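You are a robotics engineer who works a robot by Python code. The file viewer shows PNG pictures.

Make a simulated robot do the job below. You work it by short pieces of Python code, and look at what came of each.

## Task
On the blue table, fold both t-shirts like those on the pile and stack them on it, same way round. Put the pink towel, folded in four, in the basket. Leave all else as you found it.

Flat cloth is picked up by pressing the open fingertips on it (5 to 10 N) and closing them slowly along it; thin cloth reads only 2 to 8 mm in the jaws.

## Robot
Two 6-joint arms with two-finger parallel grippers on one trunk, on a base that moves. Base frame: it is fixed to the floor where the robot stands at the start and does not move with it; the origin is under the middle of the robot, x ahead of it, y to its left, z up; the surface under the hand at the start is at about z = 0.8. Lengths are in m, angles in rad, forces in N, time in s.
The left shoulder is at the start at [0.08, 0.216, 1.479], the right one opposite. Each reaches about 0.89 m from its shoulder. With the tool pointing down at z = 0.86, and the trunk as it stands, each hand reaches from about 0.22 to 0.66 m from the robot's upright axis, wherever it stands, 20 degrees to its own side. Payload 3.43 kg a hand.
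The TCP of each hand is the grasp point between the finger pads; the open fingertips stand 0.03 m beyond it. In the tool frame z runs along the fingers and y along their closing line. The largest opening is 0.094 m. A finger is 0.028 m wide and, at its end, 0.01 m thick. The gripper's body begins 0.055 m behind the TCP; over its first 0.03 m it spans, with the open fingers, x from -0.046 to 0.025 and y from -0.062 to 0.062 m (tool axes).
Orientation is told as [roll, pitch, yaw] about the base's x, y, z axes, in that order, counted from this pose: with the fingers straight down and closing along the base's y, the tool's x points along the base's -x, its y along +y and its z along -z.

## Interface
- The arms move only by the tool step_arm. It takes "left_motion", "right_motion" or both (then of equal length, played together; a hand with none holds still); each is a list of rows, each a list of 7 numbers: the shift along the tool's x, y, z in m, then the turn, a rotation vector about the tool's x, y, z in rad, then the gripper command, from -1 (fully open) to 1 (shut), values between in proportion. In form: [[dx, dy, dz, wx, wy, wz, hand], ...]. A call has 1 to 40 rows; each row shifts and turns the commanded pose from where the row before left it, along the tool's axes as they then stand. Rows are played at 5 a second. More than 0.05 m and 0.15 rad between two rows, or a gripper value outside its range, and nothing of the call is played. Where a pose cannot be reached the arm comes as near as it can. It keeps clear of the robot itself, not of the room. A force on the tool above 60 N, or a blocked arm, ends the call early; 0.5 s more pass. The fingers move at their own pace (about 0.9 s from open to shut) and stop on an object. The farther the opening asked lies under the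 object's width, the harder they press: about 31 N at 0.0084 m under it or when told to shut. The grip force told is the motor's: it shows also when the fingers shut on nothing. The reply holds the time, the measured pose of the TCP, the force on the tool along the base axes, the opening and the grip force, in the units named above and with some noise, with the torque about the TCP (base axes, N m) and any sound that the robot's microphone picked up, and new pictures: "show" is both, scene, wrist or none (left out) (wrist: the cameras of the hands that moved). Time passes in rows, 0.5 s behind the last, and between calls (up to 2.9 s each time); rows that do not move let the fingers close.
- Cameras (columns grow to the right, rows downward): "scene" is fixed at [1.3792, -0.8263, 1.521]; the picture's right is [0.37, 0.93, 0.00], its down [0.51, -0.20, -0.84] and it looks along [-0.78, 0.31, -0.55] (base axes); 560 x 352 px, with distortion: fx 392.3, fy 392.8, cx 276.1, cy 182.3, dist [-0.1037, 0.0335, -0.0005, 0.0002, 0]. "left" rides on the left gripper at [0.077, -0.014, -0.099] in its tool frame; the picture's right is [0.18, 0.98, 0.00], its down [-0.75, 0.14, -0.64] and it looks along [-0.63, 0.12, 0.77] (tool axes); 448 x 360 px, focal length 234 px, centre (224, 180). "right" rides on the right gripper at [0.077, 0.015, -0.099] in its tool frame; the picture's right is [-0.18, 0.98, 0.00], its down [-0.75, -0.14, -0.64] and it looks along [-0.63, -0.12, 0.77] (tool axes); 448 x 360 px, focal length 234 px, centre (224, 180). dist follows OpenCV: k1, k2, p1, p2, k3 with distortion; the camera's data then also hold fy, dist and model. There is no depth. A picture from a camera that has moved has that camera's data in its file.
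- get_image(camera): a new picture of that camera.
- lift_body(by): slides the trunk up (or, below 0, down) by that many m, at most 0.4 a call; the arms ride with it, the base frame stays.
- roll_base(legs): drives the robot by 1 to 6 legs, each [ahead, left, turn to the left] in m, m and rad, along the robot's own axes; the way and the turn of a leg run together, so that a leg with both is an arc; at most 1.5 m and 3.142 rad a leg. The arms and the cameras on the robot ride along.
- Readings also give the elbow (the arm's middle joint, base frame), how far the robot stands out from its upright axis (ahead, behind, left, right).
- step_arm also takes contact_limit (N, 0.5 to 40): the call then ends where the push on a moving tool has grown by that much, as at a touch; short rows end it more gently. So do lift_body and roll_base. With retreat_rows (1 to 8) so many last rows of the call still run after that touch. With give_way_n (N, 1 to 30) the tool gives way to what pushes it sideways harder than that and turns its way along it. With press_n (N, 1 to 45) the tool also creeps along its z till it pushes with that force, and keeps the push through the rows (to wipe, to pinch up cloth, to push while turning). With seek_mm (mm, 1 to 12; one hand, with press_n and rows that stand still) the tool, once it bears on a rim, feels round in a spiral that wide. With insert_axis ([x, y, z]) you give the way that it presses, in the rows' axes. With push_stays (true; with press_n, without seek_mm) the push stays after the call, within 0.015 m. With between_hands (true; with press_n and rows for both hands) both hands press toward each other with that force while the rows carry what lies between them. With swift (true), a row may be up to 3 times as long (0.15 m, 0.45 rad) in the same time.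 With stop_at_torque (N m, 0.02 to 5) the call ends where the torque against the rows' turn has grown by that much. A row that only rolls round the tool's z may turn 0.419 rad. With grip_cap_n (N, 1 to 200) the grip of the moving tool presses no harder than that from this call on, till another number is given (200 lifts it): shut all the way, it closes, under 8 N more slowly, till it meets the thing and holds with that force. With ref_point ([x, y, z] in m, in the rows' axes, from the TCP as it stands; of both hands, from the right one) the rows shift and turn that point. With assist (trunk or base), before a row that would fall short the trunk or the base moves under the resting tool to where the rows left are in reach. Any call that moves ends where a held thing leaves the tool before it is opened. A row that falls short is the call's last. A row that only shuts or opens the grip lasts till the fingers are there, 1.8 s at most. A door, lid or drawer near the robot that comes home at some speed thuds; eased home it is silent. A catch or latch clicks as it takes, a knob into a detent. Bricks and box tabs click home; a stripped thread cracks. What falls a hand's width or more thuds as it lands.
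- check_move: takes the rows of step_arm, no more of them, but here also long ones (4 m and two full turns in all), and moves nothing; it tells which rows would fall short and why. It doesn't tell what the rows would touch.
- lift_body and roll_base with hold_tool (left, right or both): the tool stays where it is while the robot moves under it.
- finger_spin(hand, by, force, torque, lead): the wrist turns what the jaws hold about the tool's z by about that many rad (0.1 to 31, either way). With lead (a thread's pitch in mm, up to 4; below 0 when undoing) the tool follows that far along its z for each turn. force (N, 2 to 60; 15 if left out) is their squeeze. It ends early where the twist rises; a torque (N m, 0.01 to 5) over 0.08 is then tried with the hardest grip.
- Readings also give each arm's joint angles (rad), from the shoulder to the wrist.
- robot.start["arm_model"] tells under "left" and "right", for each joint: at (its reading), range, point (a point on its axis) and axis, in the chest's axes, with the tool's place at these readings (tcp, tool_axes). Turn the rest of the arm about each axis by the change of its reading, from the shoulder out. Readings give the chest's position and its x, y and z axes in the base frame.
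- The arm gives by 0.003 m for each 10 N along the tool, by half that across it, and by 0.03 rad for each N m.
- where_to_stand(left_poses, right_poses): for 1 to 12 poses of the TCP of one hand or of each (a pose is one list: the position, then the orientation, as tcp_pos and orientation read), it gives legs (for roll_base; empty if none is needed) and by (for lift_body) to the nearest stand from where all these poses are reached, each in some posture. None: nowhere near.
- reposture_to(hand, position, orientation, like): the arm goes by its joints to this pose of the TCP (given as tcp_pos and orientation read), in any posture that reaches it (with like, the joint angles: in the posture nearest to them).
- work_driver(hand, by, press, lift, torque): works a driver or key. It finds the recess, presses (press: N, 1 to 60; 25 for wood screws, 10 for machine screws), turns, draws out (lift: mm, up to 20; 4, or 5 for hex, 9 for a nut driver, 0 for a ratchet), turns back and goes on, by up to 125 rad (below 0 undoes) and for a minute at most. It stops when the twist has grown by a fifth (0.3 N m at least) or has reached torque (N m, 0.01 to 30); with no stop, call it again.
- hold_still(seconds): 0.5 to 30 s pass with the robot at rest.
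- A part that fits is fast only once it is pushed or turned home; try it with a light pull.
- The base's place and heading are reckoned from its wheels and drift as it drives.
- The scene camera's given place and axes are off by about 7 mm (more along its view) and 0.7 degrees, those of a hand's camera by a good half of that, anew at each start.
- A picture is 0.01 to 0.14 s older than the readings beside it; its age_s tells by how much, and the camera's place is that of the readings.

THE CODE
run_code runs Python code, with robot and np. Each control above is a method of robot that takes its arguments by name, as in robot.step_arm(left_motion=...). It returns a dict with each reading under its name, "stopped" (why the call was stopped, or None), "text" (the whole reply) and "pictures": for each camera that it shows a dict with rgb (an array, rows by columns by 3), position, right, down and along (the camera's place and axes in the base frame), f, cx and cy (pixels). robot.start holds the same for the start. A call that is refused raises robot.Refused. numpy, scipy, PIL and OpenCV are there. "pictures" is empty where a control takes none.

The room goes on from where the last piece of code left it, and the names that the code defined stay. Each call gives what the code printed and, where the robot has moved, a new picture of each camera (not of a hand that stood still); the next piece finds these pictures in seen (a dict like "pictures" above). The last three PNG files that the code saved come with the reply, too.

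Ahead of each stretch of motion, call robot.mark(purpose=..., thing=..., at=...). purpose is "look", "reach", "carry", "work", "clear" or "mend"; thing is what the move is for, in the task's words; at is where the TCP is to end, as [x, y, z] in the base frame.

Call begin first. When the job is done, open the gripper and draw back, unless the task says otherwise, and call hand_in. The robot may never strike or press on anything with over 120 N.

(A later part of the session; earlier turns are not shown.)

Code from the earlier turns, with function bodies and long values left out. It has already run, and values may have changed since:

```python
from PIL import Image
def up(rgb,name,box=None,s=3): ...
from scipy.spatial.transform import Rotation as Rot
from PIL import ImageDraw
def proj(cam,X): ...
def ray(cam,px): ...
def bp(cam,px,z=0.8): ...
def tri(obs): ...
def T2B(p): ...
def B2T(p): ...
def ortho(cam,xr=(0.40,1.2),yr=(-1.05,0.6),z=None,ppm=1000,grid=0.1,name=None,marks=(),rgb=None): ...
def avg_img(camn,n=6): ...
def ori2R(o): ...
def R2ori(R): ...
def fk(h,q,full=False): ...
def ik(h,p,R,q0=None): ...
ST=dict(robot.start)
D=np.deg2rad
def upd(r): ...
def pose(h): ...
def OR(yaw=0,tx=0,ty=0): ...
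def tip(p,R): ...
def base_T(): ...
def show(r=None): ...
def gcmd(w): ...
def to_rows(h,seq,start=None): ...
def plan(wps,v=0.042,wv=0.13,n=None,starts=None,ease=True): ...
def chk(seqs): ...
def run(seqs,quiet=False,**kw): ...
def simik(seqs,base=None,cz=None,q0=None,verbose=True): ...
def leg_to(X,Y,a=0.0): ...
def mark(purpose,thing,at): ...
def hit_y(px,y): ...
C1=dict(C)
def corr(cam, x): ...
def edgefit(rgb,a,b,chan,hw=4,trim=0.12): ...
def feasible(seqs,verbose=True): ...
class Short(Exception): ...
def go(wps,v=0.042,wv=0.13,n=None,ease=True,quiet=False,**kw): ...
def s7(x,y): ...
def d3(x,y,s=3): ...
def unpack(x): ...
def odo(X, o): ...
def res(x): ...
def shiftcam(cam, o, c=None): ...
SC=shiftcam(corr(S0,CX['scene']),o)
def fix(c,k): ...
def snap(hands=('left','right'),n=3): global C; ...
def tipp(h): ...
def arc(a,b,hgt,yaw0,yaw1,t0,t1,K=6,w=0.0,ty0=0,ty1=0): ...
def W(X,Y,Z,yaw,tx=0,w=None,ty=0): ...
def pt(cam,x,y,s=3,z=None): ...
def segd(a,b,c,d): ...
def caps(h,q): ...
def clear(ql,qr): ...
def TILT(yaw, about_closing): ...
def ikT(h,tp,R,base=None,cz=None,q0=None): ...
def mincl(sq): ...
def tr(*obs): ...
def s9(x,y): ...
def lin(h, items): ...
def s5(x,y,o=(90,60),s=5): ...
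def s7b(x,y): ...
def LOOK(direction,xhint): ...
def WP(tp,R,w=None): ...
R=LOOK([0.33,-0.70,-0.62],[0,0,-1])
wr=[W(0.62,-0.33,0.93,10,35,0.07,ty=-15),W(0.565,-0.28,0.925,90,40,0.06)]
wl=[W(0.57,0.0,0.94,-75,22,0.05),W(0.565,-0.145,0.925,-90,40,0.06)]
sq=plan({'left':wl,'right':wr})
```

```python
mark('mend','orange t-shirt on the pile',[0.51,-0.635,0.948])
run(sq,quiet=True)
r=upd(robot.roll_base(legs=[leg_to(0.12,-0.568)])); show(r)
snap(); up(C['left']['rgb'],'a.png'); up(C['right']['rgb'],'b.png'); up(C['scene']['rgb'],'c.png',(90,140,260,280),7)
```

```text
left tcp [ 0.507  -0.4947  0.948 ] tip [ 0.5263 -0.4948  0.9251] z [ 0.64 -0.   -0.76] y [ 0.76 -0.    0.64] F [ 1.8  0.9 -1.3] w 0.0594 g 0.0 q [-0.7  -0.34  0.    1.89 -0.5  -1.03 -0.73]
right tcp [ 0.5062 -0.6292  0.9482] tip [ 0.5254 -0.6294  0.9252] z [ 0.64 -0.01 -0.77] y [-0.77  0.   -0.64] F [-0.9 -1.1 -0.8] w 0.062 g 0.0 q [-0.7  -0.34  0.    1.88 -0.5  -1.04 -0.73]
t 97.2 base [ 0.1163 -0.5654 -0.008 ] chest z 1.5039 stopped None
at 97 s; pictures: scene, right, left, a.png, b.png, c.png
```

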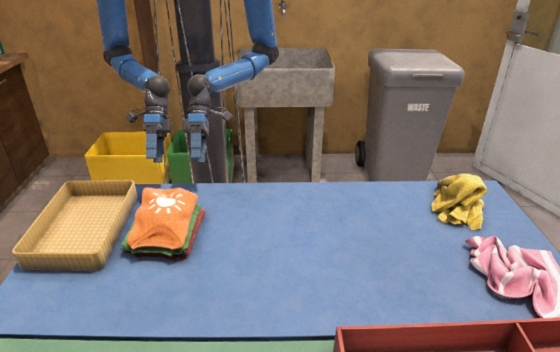

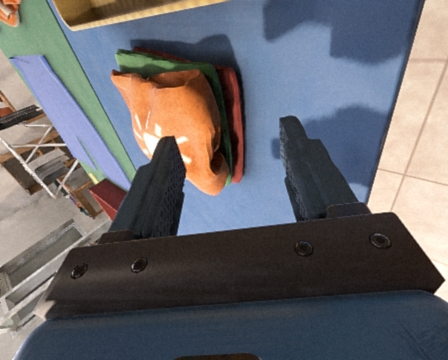

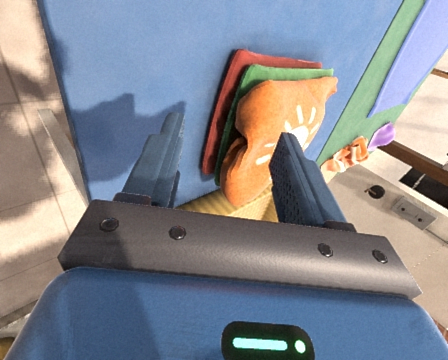

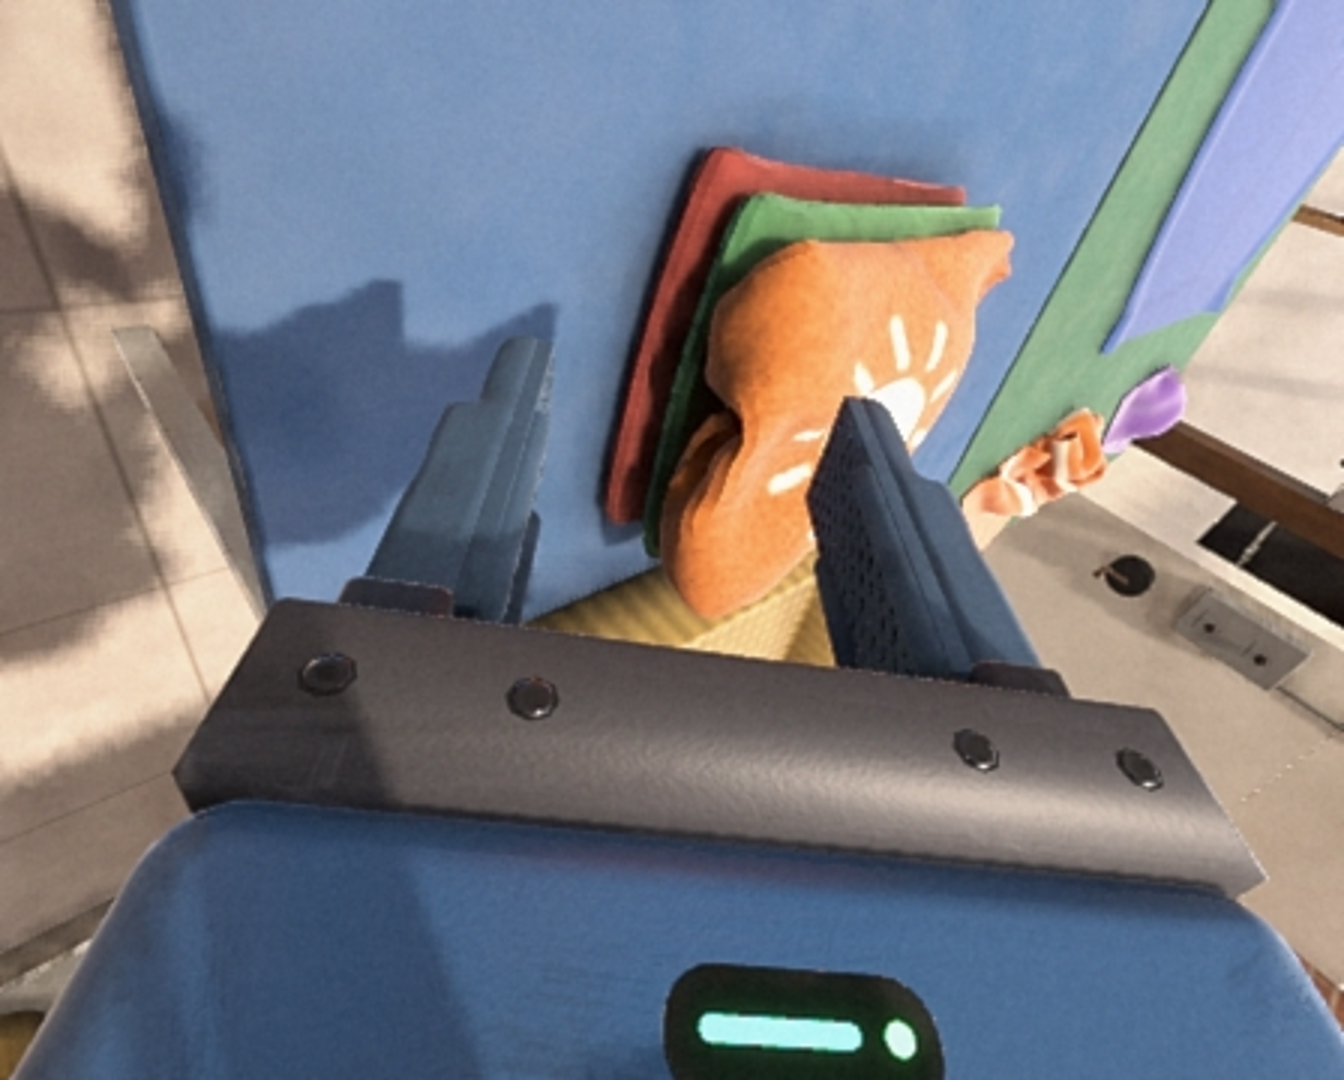

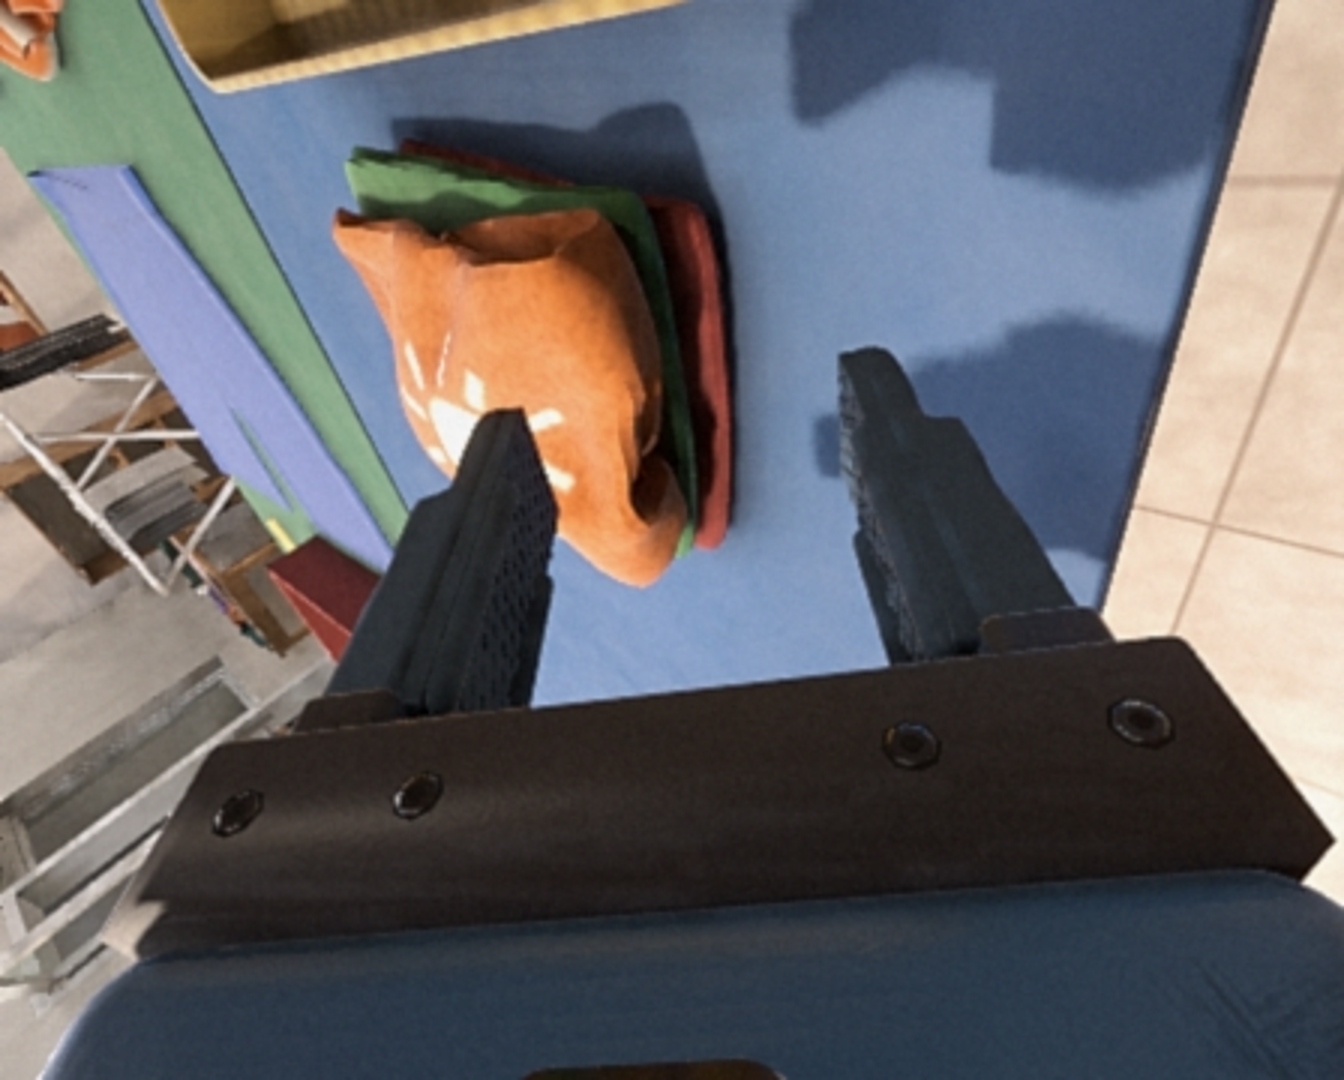

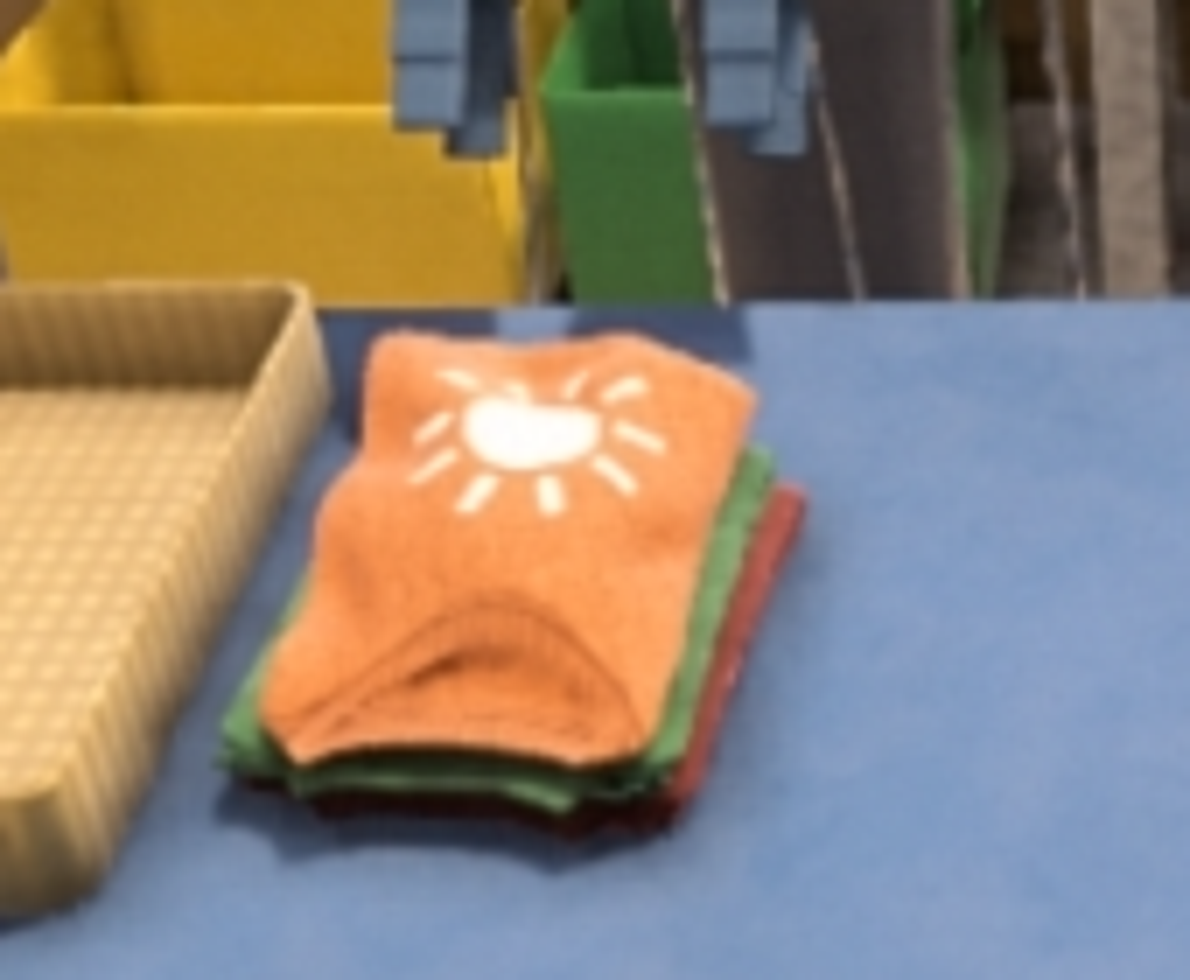

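```python
def fing_pts(h):
    p=np.array(ST[h+'_tcp_pos']); R=ori2R(ST[h+'_orientation']); w=ST[h+'_gripper_width']
    out=[]
    for s in(-1,1):
        out.append([p+R@np.array([x,s*(w/2+y),z]) for x,y,z in ((-.013,0,0),(-.013,0,.03),(.013,0,.03),(.013,0,0),(.013,.009,0),(.013,.009,.03),(-.013,.009,.03),(-.013,.009,0))])
    return out
def view(cam,name,box=None,s=3,pts=(),hands=(),flip=False,grid=False):
    c=C[cam] if isinstance(cam,str) else cam
    im=Image.fromarray(np.asarray(c['rgb']).astype(np.uint8)); box=box or (0,0,im.width,im.height)
    im=im.crop(box); im=im.resize((int(im.width*s),int(im.height*s)),Image.BICUBIC); d=ImageDraw.Draw(im)
    f=lambda X:(proj(c,X)-box[:2])*s
    for h in hands:
        for F in fing_pts(h):
            u=f(np.array(F)); d.line([tuple(a) for a in u]+[tuple(u[0])],fill=(255,0,0),width=1)
    for i,X in enumerate(pts):
        u=f(T2B(X))[0]; d.ellipse([u[0]-5,u[1]-5,u[0]+5,u[1]+5],outline=(0,255,255),width=2); d.text((u[0]+7,u[1]-5),str(i),fill=(0,255,255))
    if flip: im=im.rotate(180)
    im.save(name)
print('ray4',tr(('left',d3(864,380)),('right',d3(556,478))),tr(('left',d3(864,380)),('scene',s7b(624,390))))
print('ray -Y',tr(('left',d3(790,478)),('right',d3(546,418))),tr(('scene',s7b(458,381)),('right',d3(546,418))))
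print('-Y top corner',tr(('left',d3(712,615)),('right',d3(490,264))),tr(('scene',s7b(385,338)),('right',d3(490,264))))
print('-Y low corner',tr(('left',d3(668,570)),('right',d3(598,212))))
print('+Y corner',tr(('left',d3(808,241)),('scene',s7b(754,398))))
print('+Y roll',tr(('left',d3(716,305)),('right',d3(655,580))))
print('green +Y',tr(('left',d3(755,195)),('right',d3(680,556))),'green -Y',tr(('left',d3(650,552)),('right',d3(635,195))))
view('scene','c.png',(110,110,250,220),8,hands=('left','right'))
ortho(C['left'],name='a.png',xr=(0.56,0.9),yr=(-0.72,-0.42),ppm=3000,grid=0.02,z=0.86)
ortho(C['right'],name='b.png',xr=(0.56,0.9),yr=(-0.72,-0.42),ppm=3000,grid=0.02,z=0.86)
```

```text
ray4 (array([ 0.6739, -0.5383,  0.8747]), array([0.007, 0.007])) (array([ 0.6651, -0.5326,  0.8879]), array([0.0008, 0.0008]))
ray -Y (array([ 0.6495, -0.5799,  0.8787]), array([0.0016, 0.0016])) (array([ 0.6423, -0.5967,  0.8829]), array([0.0114, 0.0114]))
-Y top corner (array([ 0.6243, -0.647 ,  0.888 ]), array([0.0052, 0.0052])) (array([ 0.6292, -0.6436,  0.8903]), array([0.0028, 0.0028]))
-Y low corner (array([ 0.6234, -0.6483,  0.8488]), array([0.0004, 0.0004]))
+Y corner (array([ 0.6364, -0.4868,  0.8636]), array([0.0011, 0.0011]))
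+Y roll (array([ 0.6068, -0.5059,  0.8676]), array([0.0092, 0.0092]))
green +Y (array([ 0.6364, -0.4798,  0.8356]), array([0.0007, 0.0007])) green -Y (array([ 0.6228, -0.6484,  0.833 ]), array([0.0018, 0.0018]))
at 97 s; pictures: c.png, a.png, b.png
```

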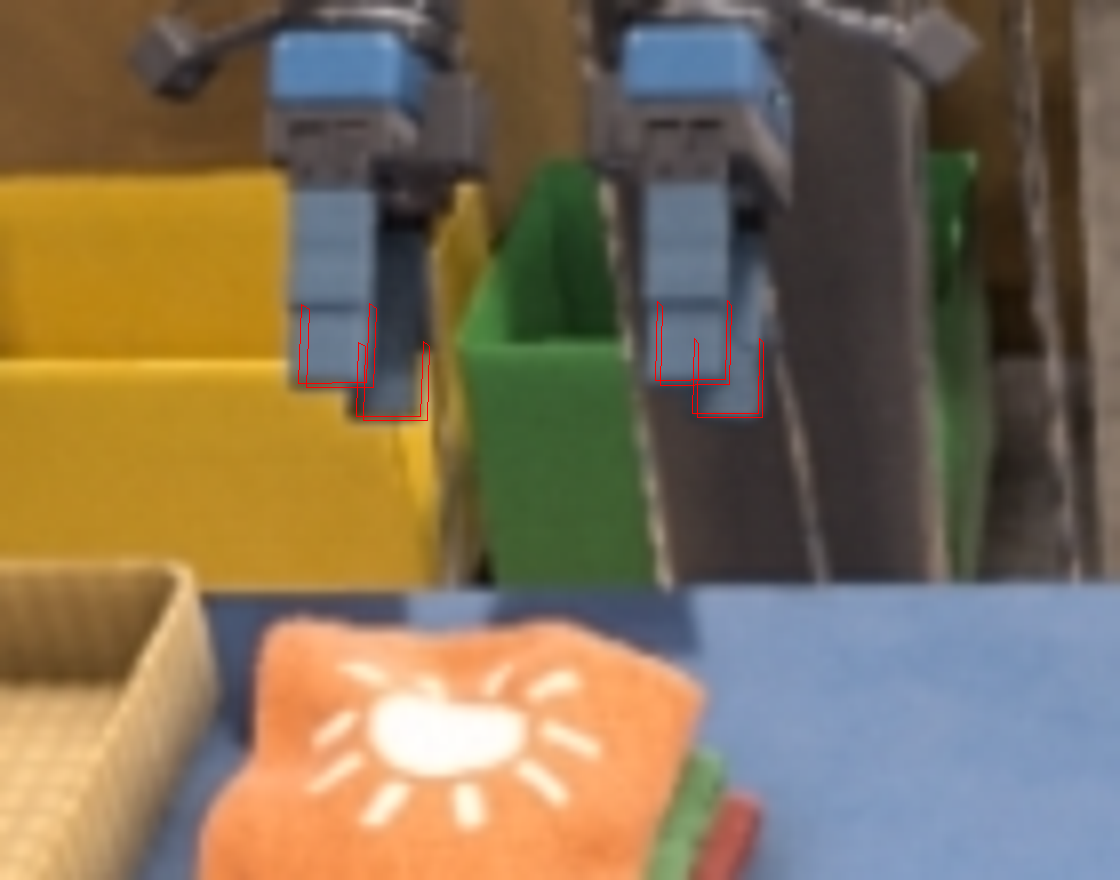

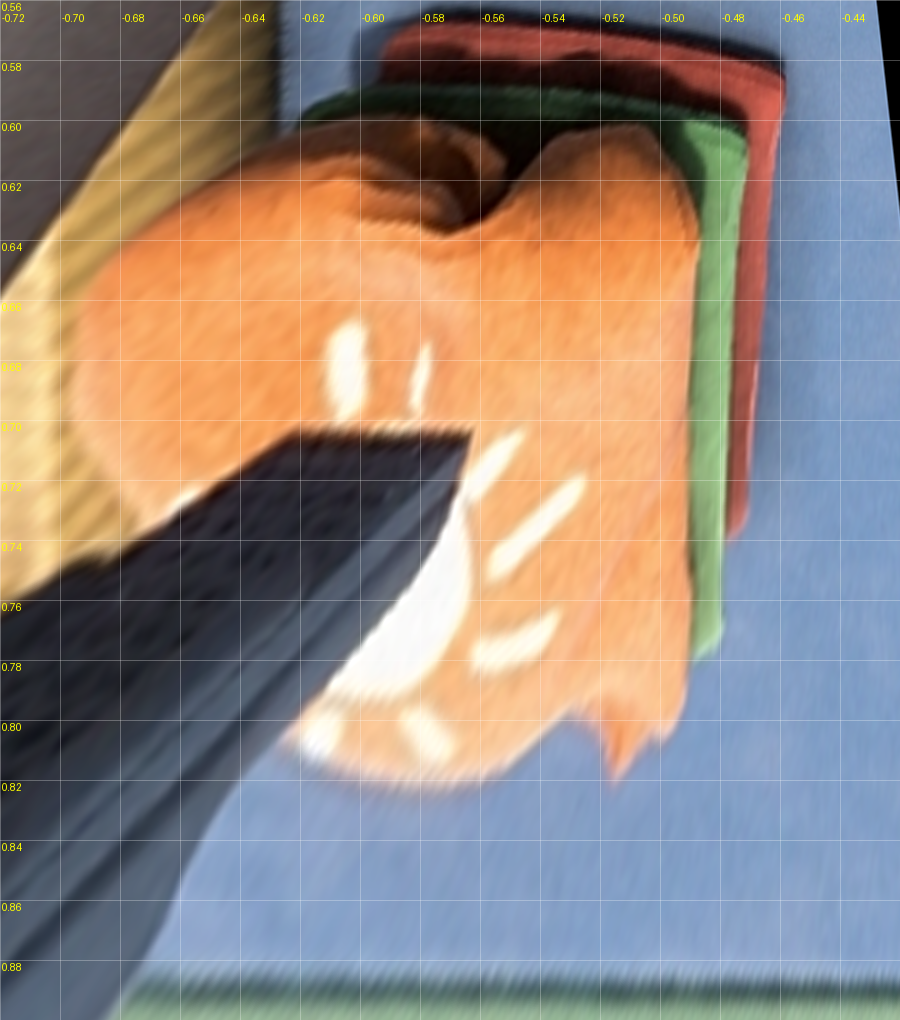

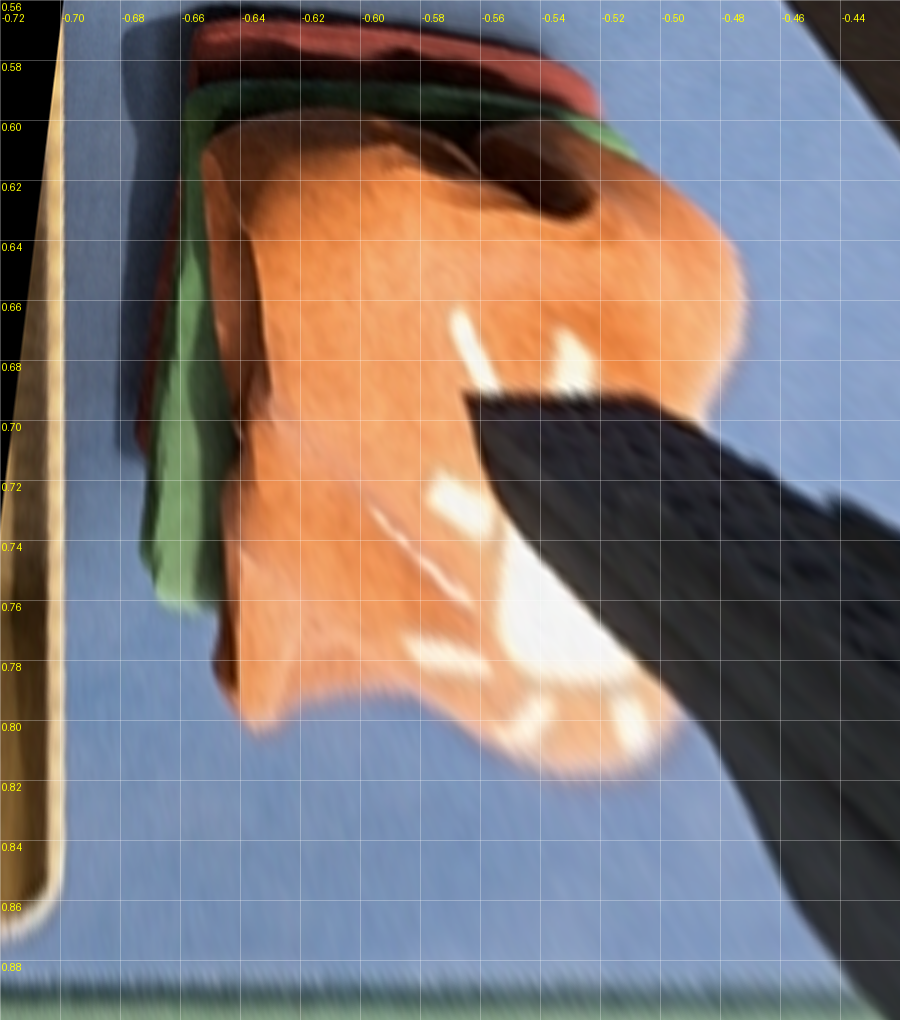

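```python
wl=[W(0.585,-0.503,0.888,-90,51,0.065),W(0.615,-0.508,0.874,-90,55,0.065),W(0.648,-0.508,0.8725,-90,55,0.065)]
wr=[W(0.58,-0.629,0.888,90,51,0.065),W(0.608,-0.629,0.874,90,55,0.065),W(0.641,-0.629,0.8725,90,55,0.065)]
sq=plan({'left':wl,'right':wr},v=0.025); simik(sq); print(mincl(sq))
mark('mend','orange t-shirt: grip the fold corners',wr[-1][0])
if feasible(sq):
    run(sq)
    st=((0.1,0.054),(0.35,0.042),(0.6,0.03),(0.85,0.018),(1,0),(1,0),(1,0))
    run({'left':[W(0.648-0.009*u,-0.508,0.8725-0.015*u,-90,55,w) for u,w in st],'right':[W(0.641-0.009*u,-0.629,0.8725-0.014*u,90,55,w) for u,w in st]})
    snap(); up(C['left']['rgb'],'a.png'); up(C['right']['rgb'],'b.png'); up(C['scene']['rgb'],'c.png',(90,140,260,280),7)
```

```text
left n 7 maxerr 0.0000 at 5 maxdq [0.03 0.06 0.12 0.12 0.1  0.11] qmin [-0.67 -0.33  1.33 -0.93 -0.96 -0.71] qmax [-0.54 -0.07  1.83 -0.53 -0.57 -0.36]
right n 7 maxerr 0.0000 at 5 maxdq [0.03 0.05 0.11 0.12 0.11 0.1 ] qmin [-0.7  -0.31  1.35 -0.93 -0.98 -0.69] qmax [-0.55 -0.09  1.82 -0.55 -0.57 -0.37]
(np.float64(0.031088807371997262), 'fore2', 'fore2', 6)
left tcp [ 0.623  -0.5094  0.8895] tip [ 0.6475 -0.5095  0.8722] z [ 0.82 -0.   -0.58] y [ 0.58 -0.    0.82] F [ 0.5  1.1 -0.8] w 0.0644 g 0.0 q [-0.56 -0.07  0.    1.33 -0.91 -0.58 -0.41]
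right tcp [ 0.6163 -0.6308  0.8894] tip [ 0.6409 -0.6307  0.8722] z [ 0.82  0.   -0.57] y [-0.57  0.   -0.82] F [-0.  -1.   0.5] w 0.065 g 0.1 q [-0.53 -0.1   0.    1.36 -0.89 -0.55 -0.43]
t 98.9 base [ 0.1162 -0.5656 -0.008 ] chest z 1.504 stopped None
>> ["left joints allow a turn about the tool's z of: [2.618, -3.316]", "right joints allow a turn about the tool's z of: [3.316, -2.443]"]
left tcp [ 0.6144 -0.5085  0.8747] tip [ 0.639  -0.5084  0.8576] z [ 0.82  0.   -0.57] y [0.57 0.   0.82] F [ 2.7 -0.3 -0.1] w 0.0079 g 29.8 q [-0.58 -0.07  0.    1.27 -1.01 -0.57 -0.28]
right tcp [ 0.6076 -0.6287  0.8757] tip [ 0.6321 -0.6288  0.8585] z [ 0.82 -0.   -0.57] y [-0.57  0.   -0.82] F [ 1.2 -1.1  0.9] w 0.0092 g 30.7 q [-0.56 -0.1   0.    1.31 -0.97 -0.55 -0.33]
t 101.1 base [ 0.1162 -0.5656 -0.008 ] chest z 1.5039 stopped None
>> ["left joints allow a turn about the tool's z of: [2.618, -3.316]", "right joints allow a turn about the tool's z of: [2.618, -2.618]"]
at 101 s; pictures: scene, right, left, a.png, b.png, c.png
```

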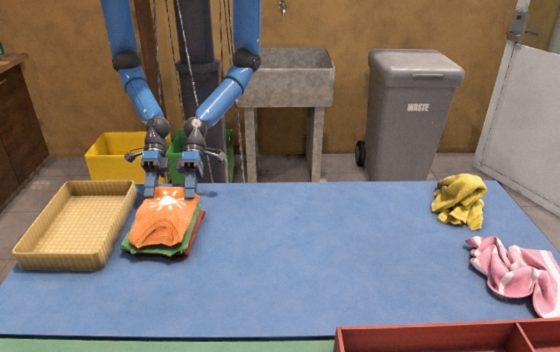

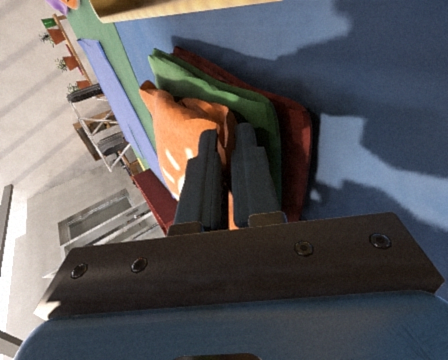

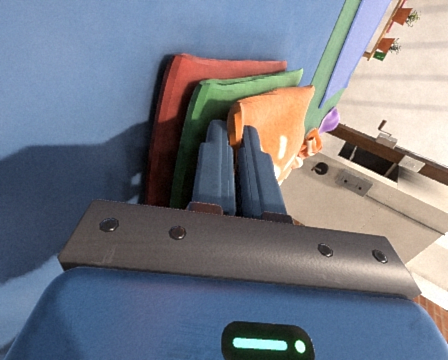

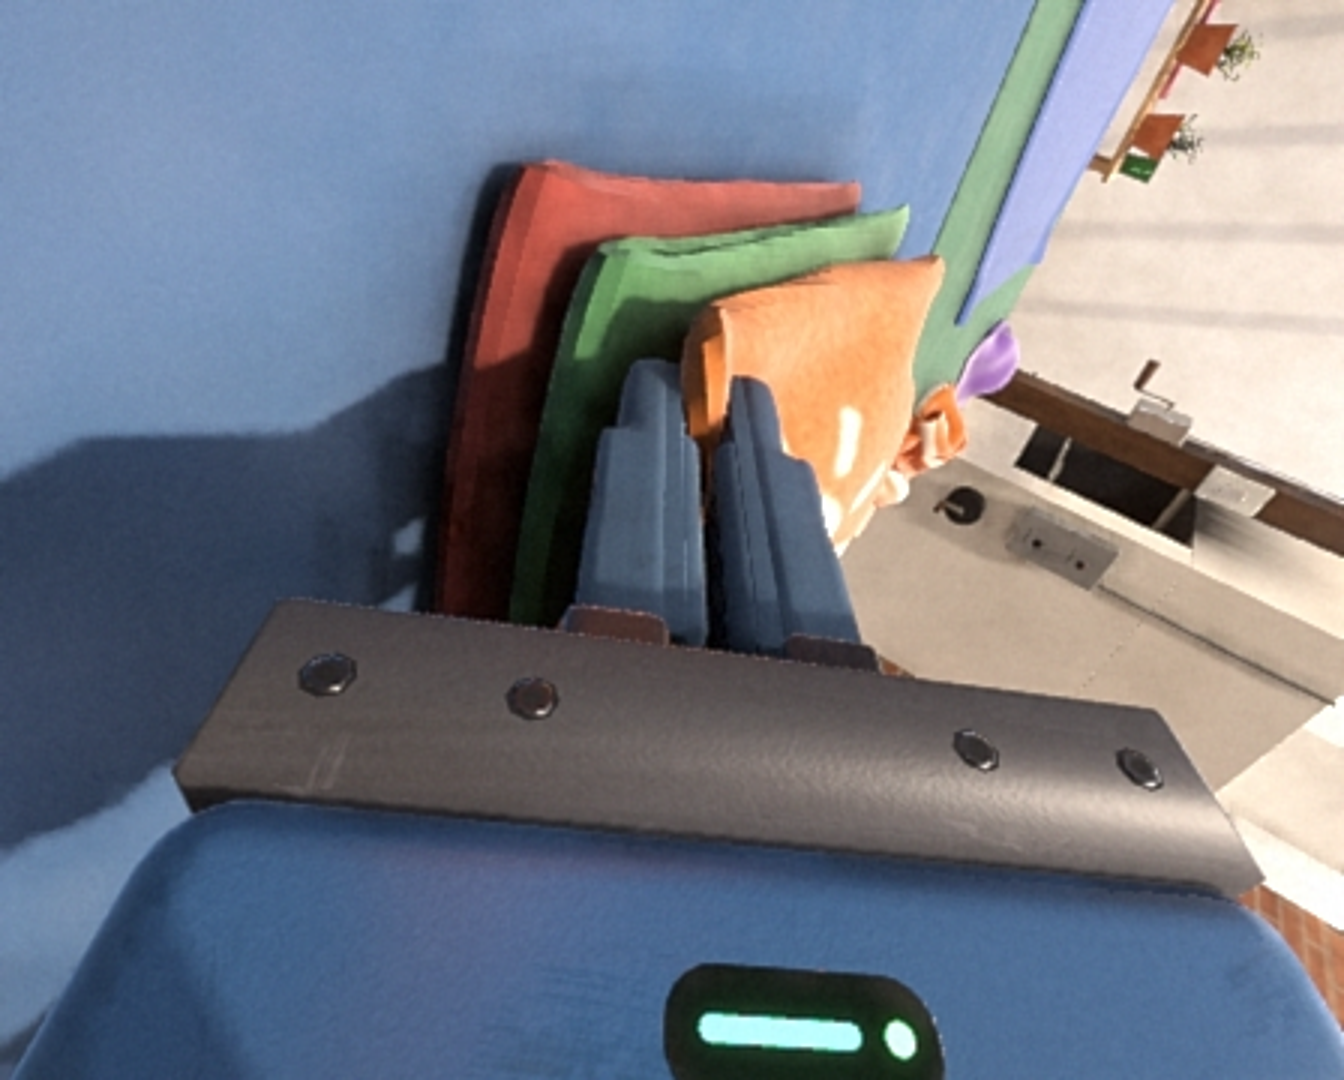

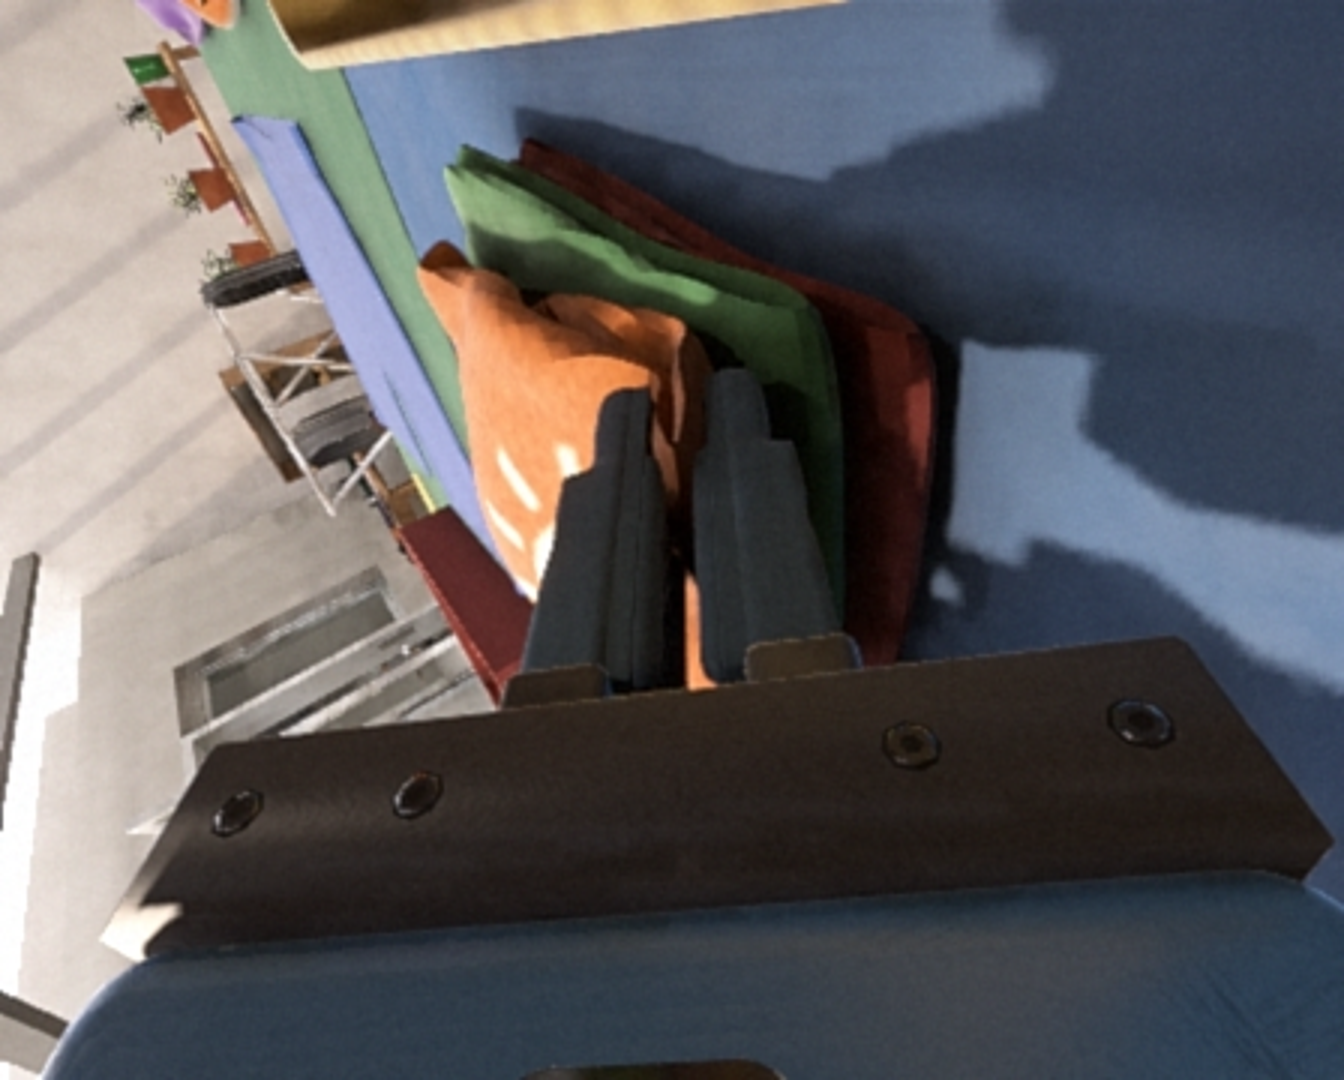

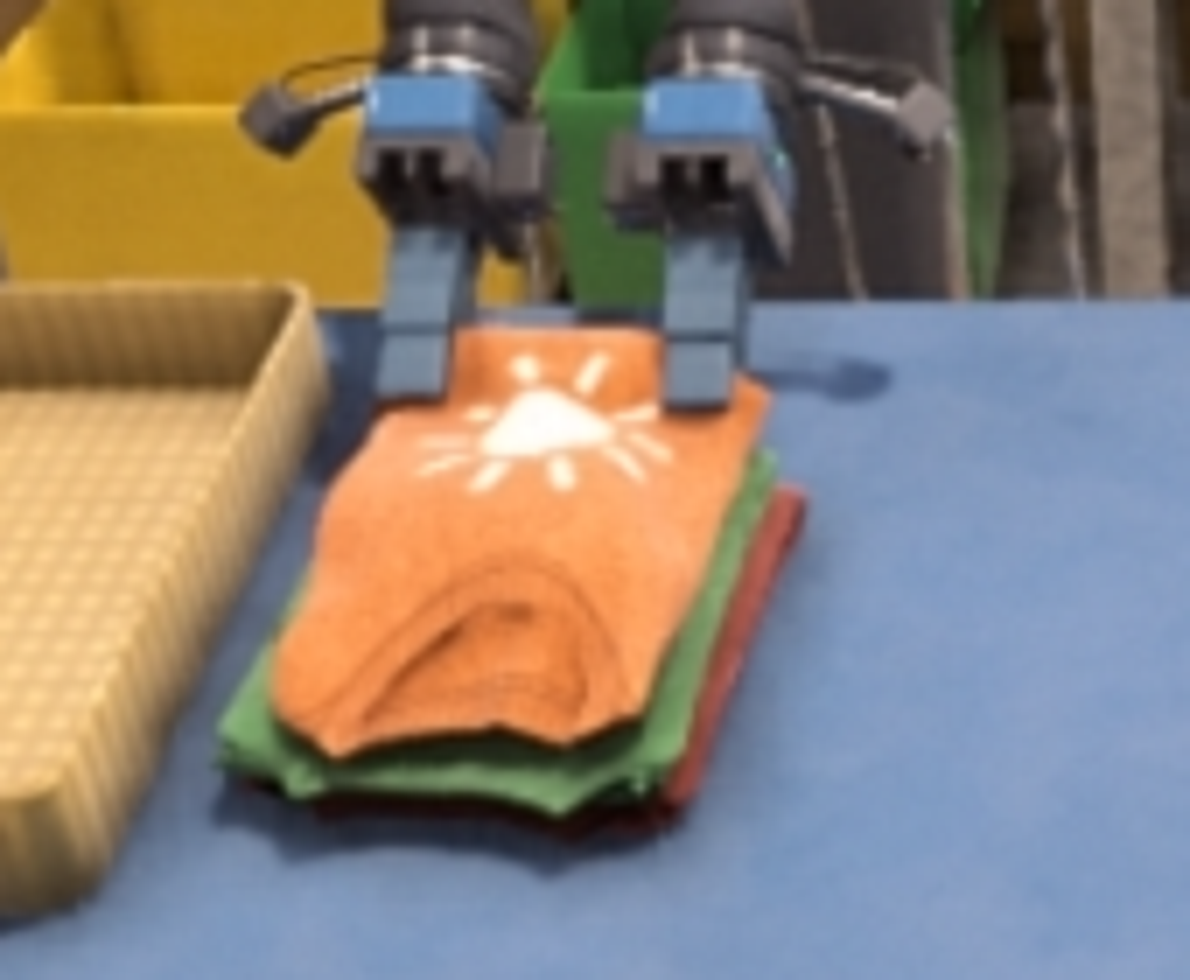

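```python
def both(X,Z,tx,Yc=-0.5685,half=0.061,yawd=0,w=0):
    c,s=np.cos(D(yawd)),np.sin(D(yawd)); Rz=Rot.from_euler('z',D(yawd)).as_matrix()
    return (WP([X-half*s,Yc+half*c,Z],Rz@OR(-90,tx),w),WP([X+half*s,Yc-half*c,Z],Rz@OR(90,tx),w))
def two(l): return {'left':[a[0] for a in l],'right':[a[1] for a in l]}
l=[both(0.665,0.94,45),both(0.73,1.03,28,half=0.063),both(0.81,1.095,12,half=0.064)]
sq=plan(two(l),v=0.036); simik(sq); print(mincl(sq))
mark('mend','orange t-shirt: let it hang straight',l[-1][1][0])
if feasible(sq):
    run(sq); snap(); up(C['left']['rgb'],'a.png'); up(C['right']['rgb'],'b.png'); up(C['scene']['rgb'],'c.png',(70,100,260,280),6)
```

```text
left n 11 maxerr 0.0000 at 3 maxdq [0.04 0.14 0.14 0.23 0.16 0.26] qmin [-0.54 -0.08  1.15 -0.83 -1.69 -1.32] qmax [-0.26  0.74  1.69 -0.06 -0.61 -0.48]
right n 11 maxerr 0.0000 at 8 maxdq [0.04 0.14 0.14 0.22 0.16 0.25] qmin [-0.55 -0.09  1.14 -0.81 -1.68 -1.32] qmax [-0.27  0.74  1.68 -0.05 -0.6  -0.51]
(np.float64(0.02981249627520796), 'fore2', 'fore2', 0)
left tcp [ 0.804  -0.5051  1.1246] tip [ 0.8104 -0.505   1.0953] z [ 0.21  0.   -0.98] y [ 0.98 -0.    0.21] F [ 0.7  0.1 -2.4] w 0.0073 g 28.5 q [-0.27  0.74  0.    1.16 -0.06 -1.69 -1.31]
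right tcp [ 0.8035 -0.6315  1.1242] tip [ 0.8098 -0.6316  1.0949] z [ 0.21 -0.   -0.98] y [-0.98 -0.01 -0.21] F [-0.1 -0.  -0.8] w 0.0089 g 30.9 q [-0.26  0.73  0.    1.16 -0.06 -1.69 -1.33]
t 103.8 base [ 0.1162 -0.5656 -0.008 ] chest z 1.5039 stopped None
>> ["left joints allow a turn about the tool's z of: [1.571, -4.189]", "right joints allow a turn about the tool's z of: [4.189, -1.571]"]
at 105 s; pictures: scene, right, left, a.png, b.png, c.png
```

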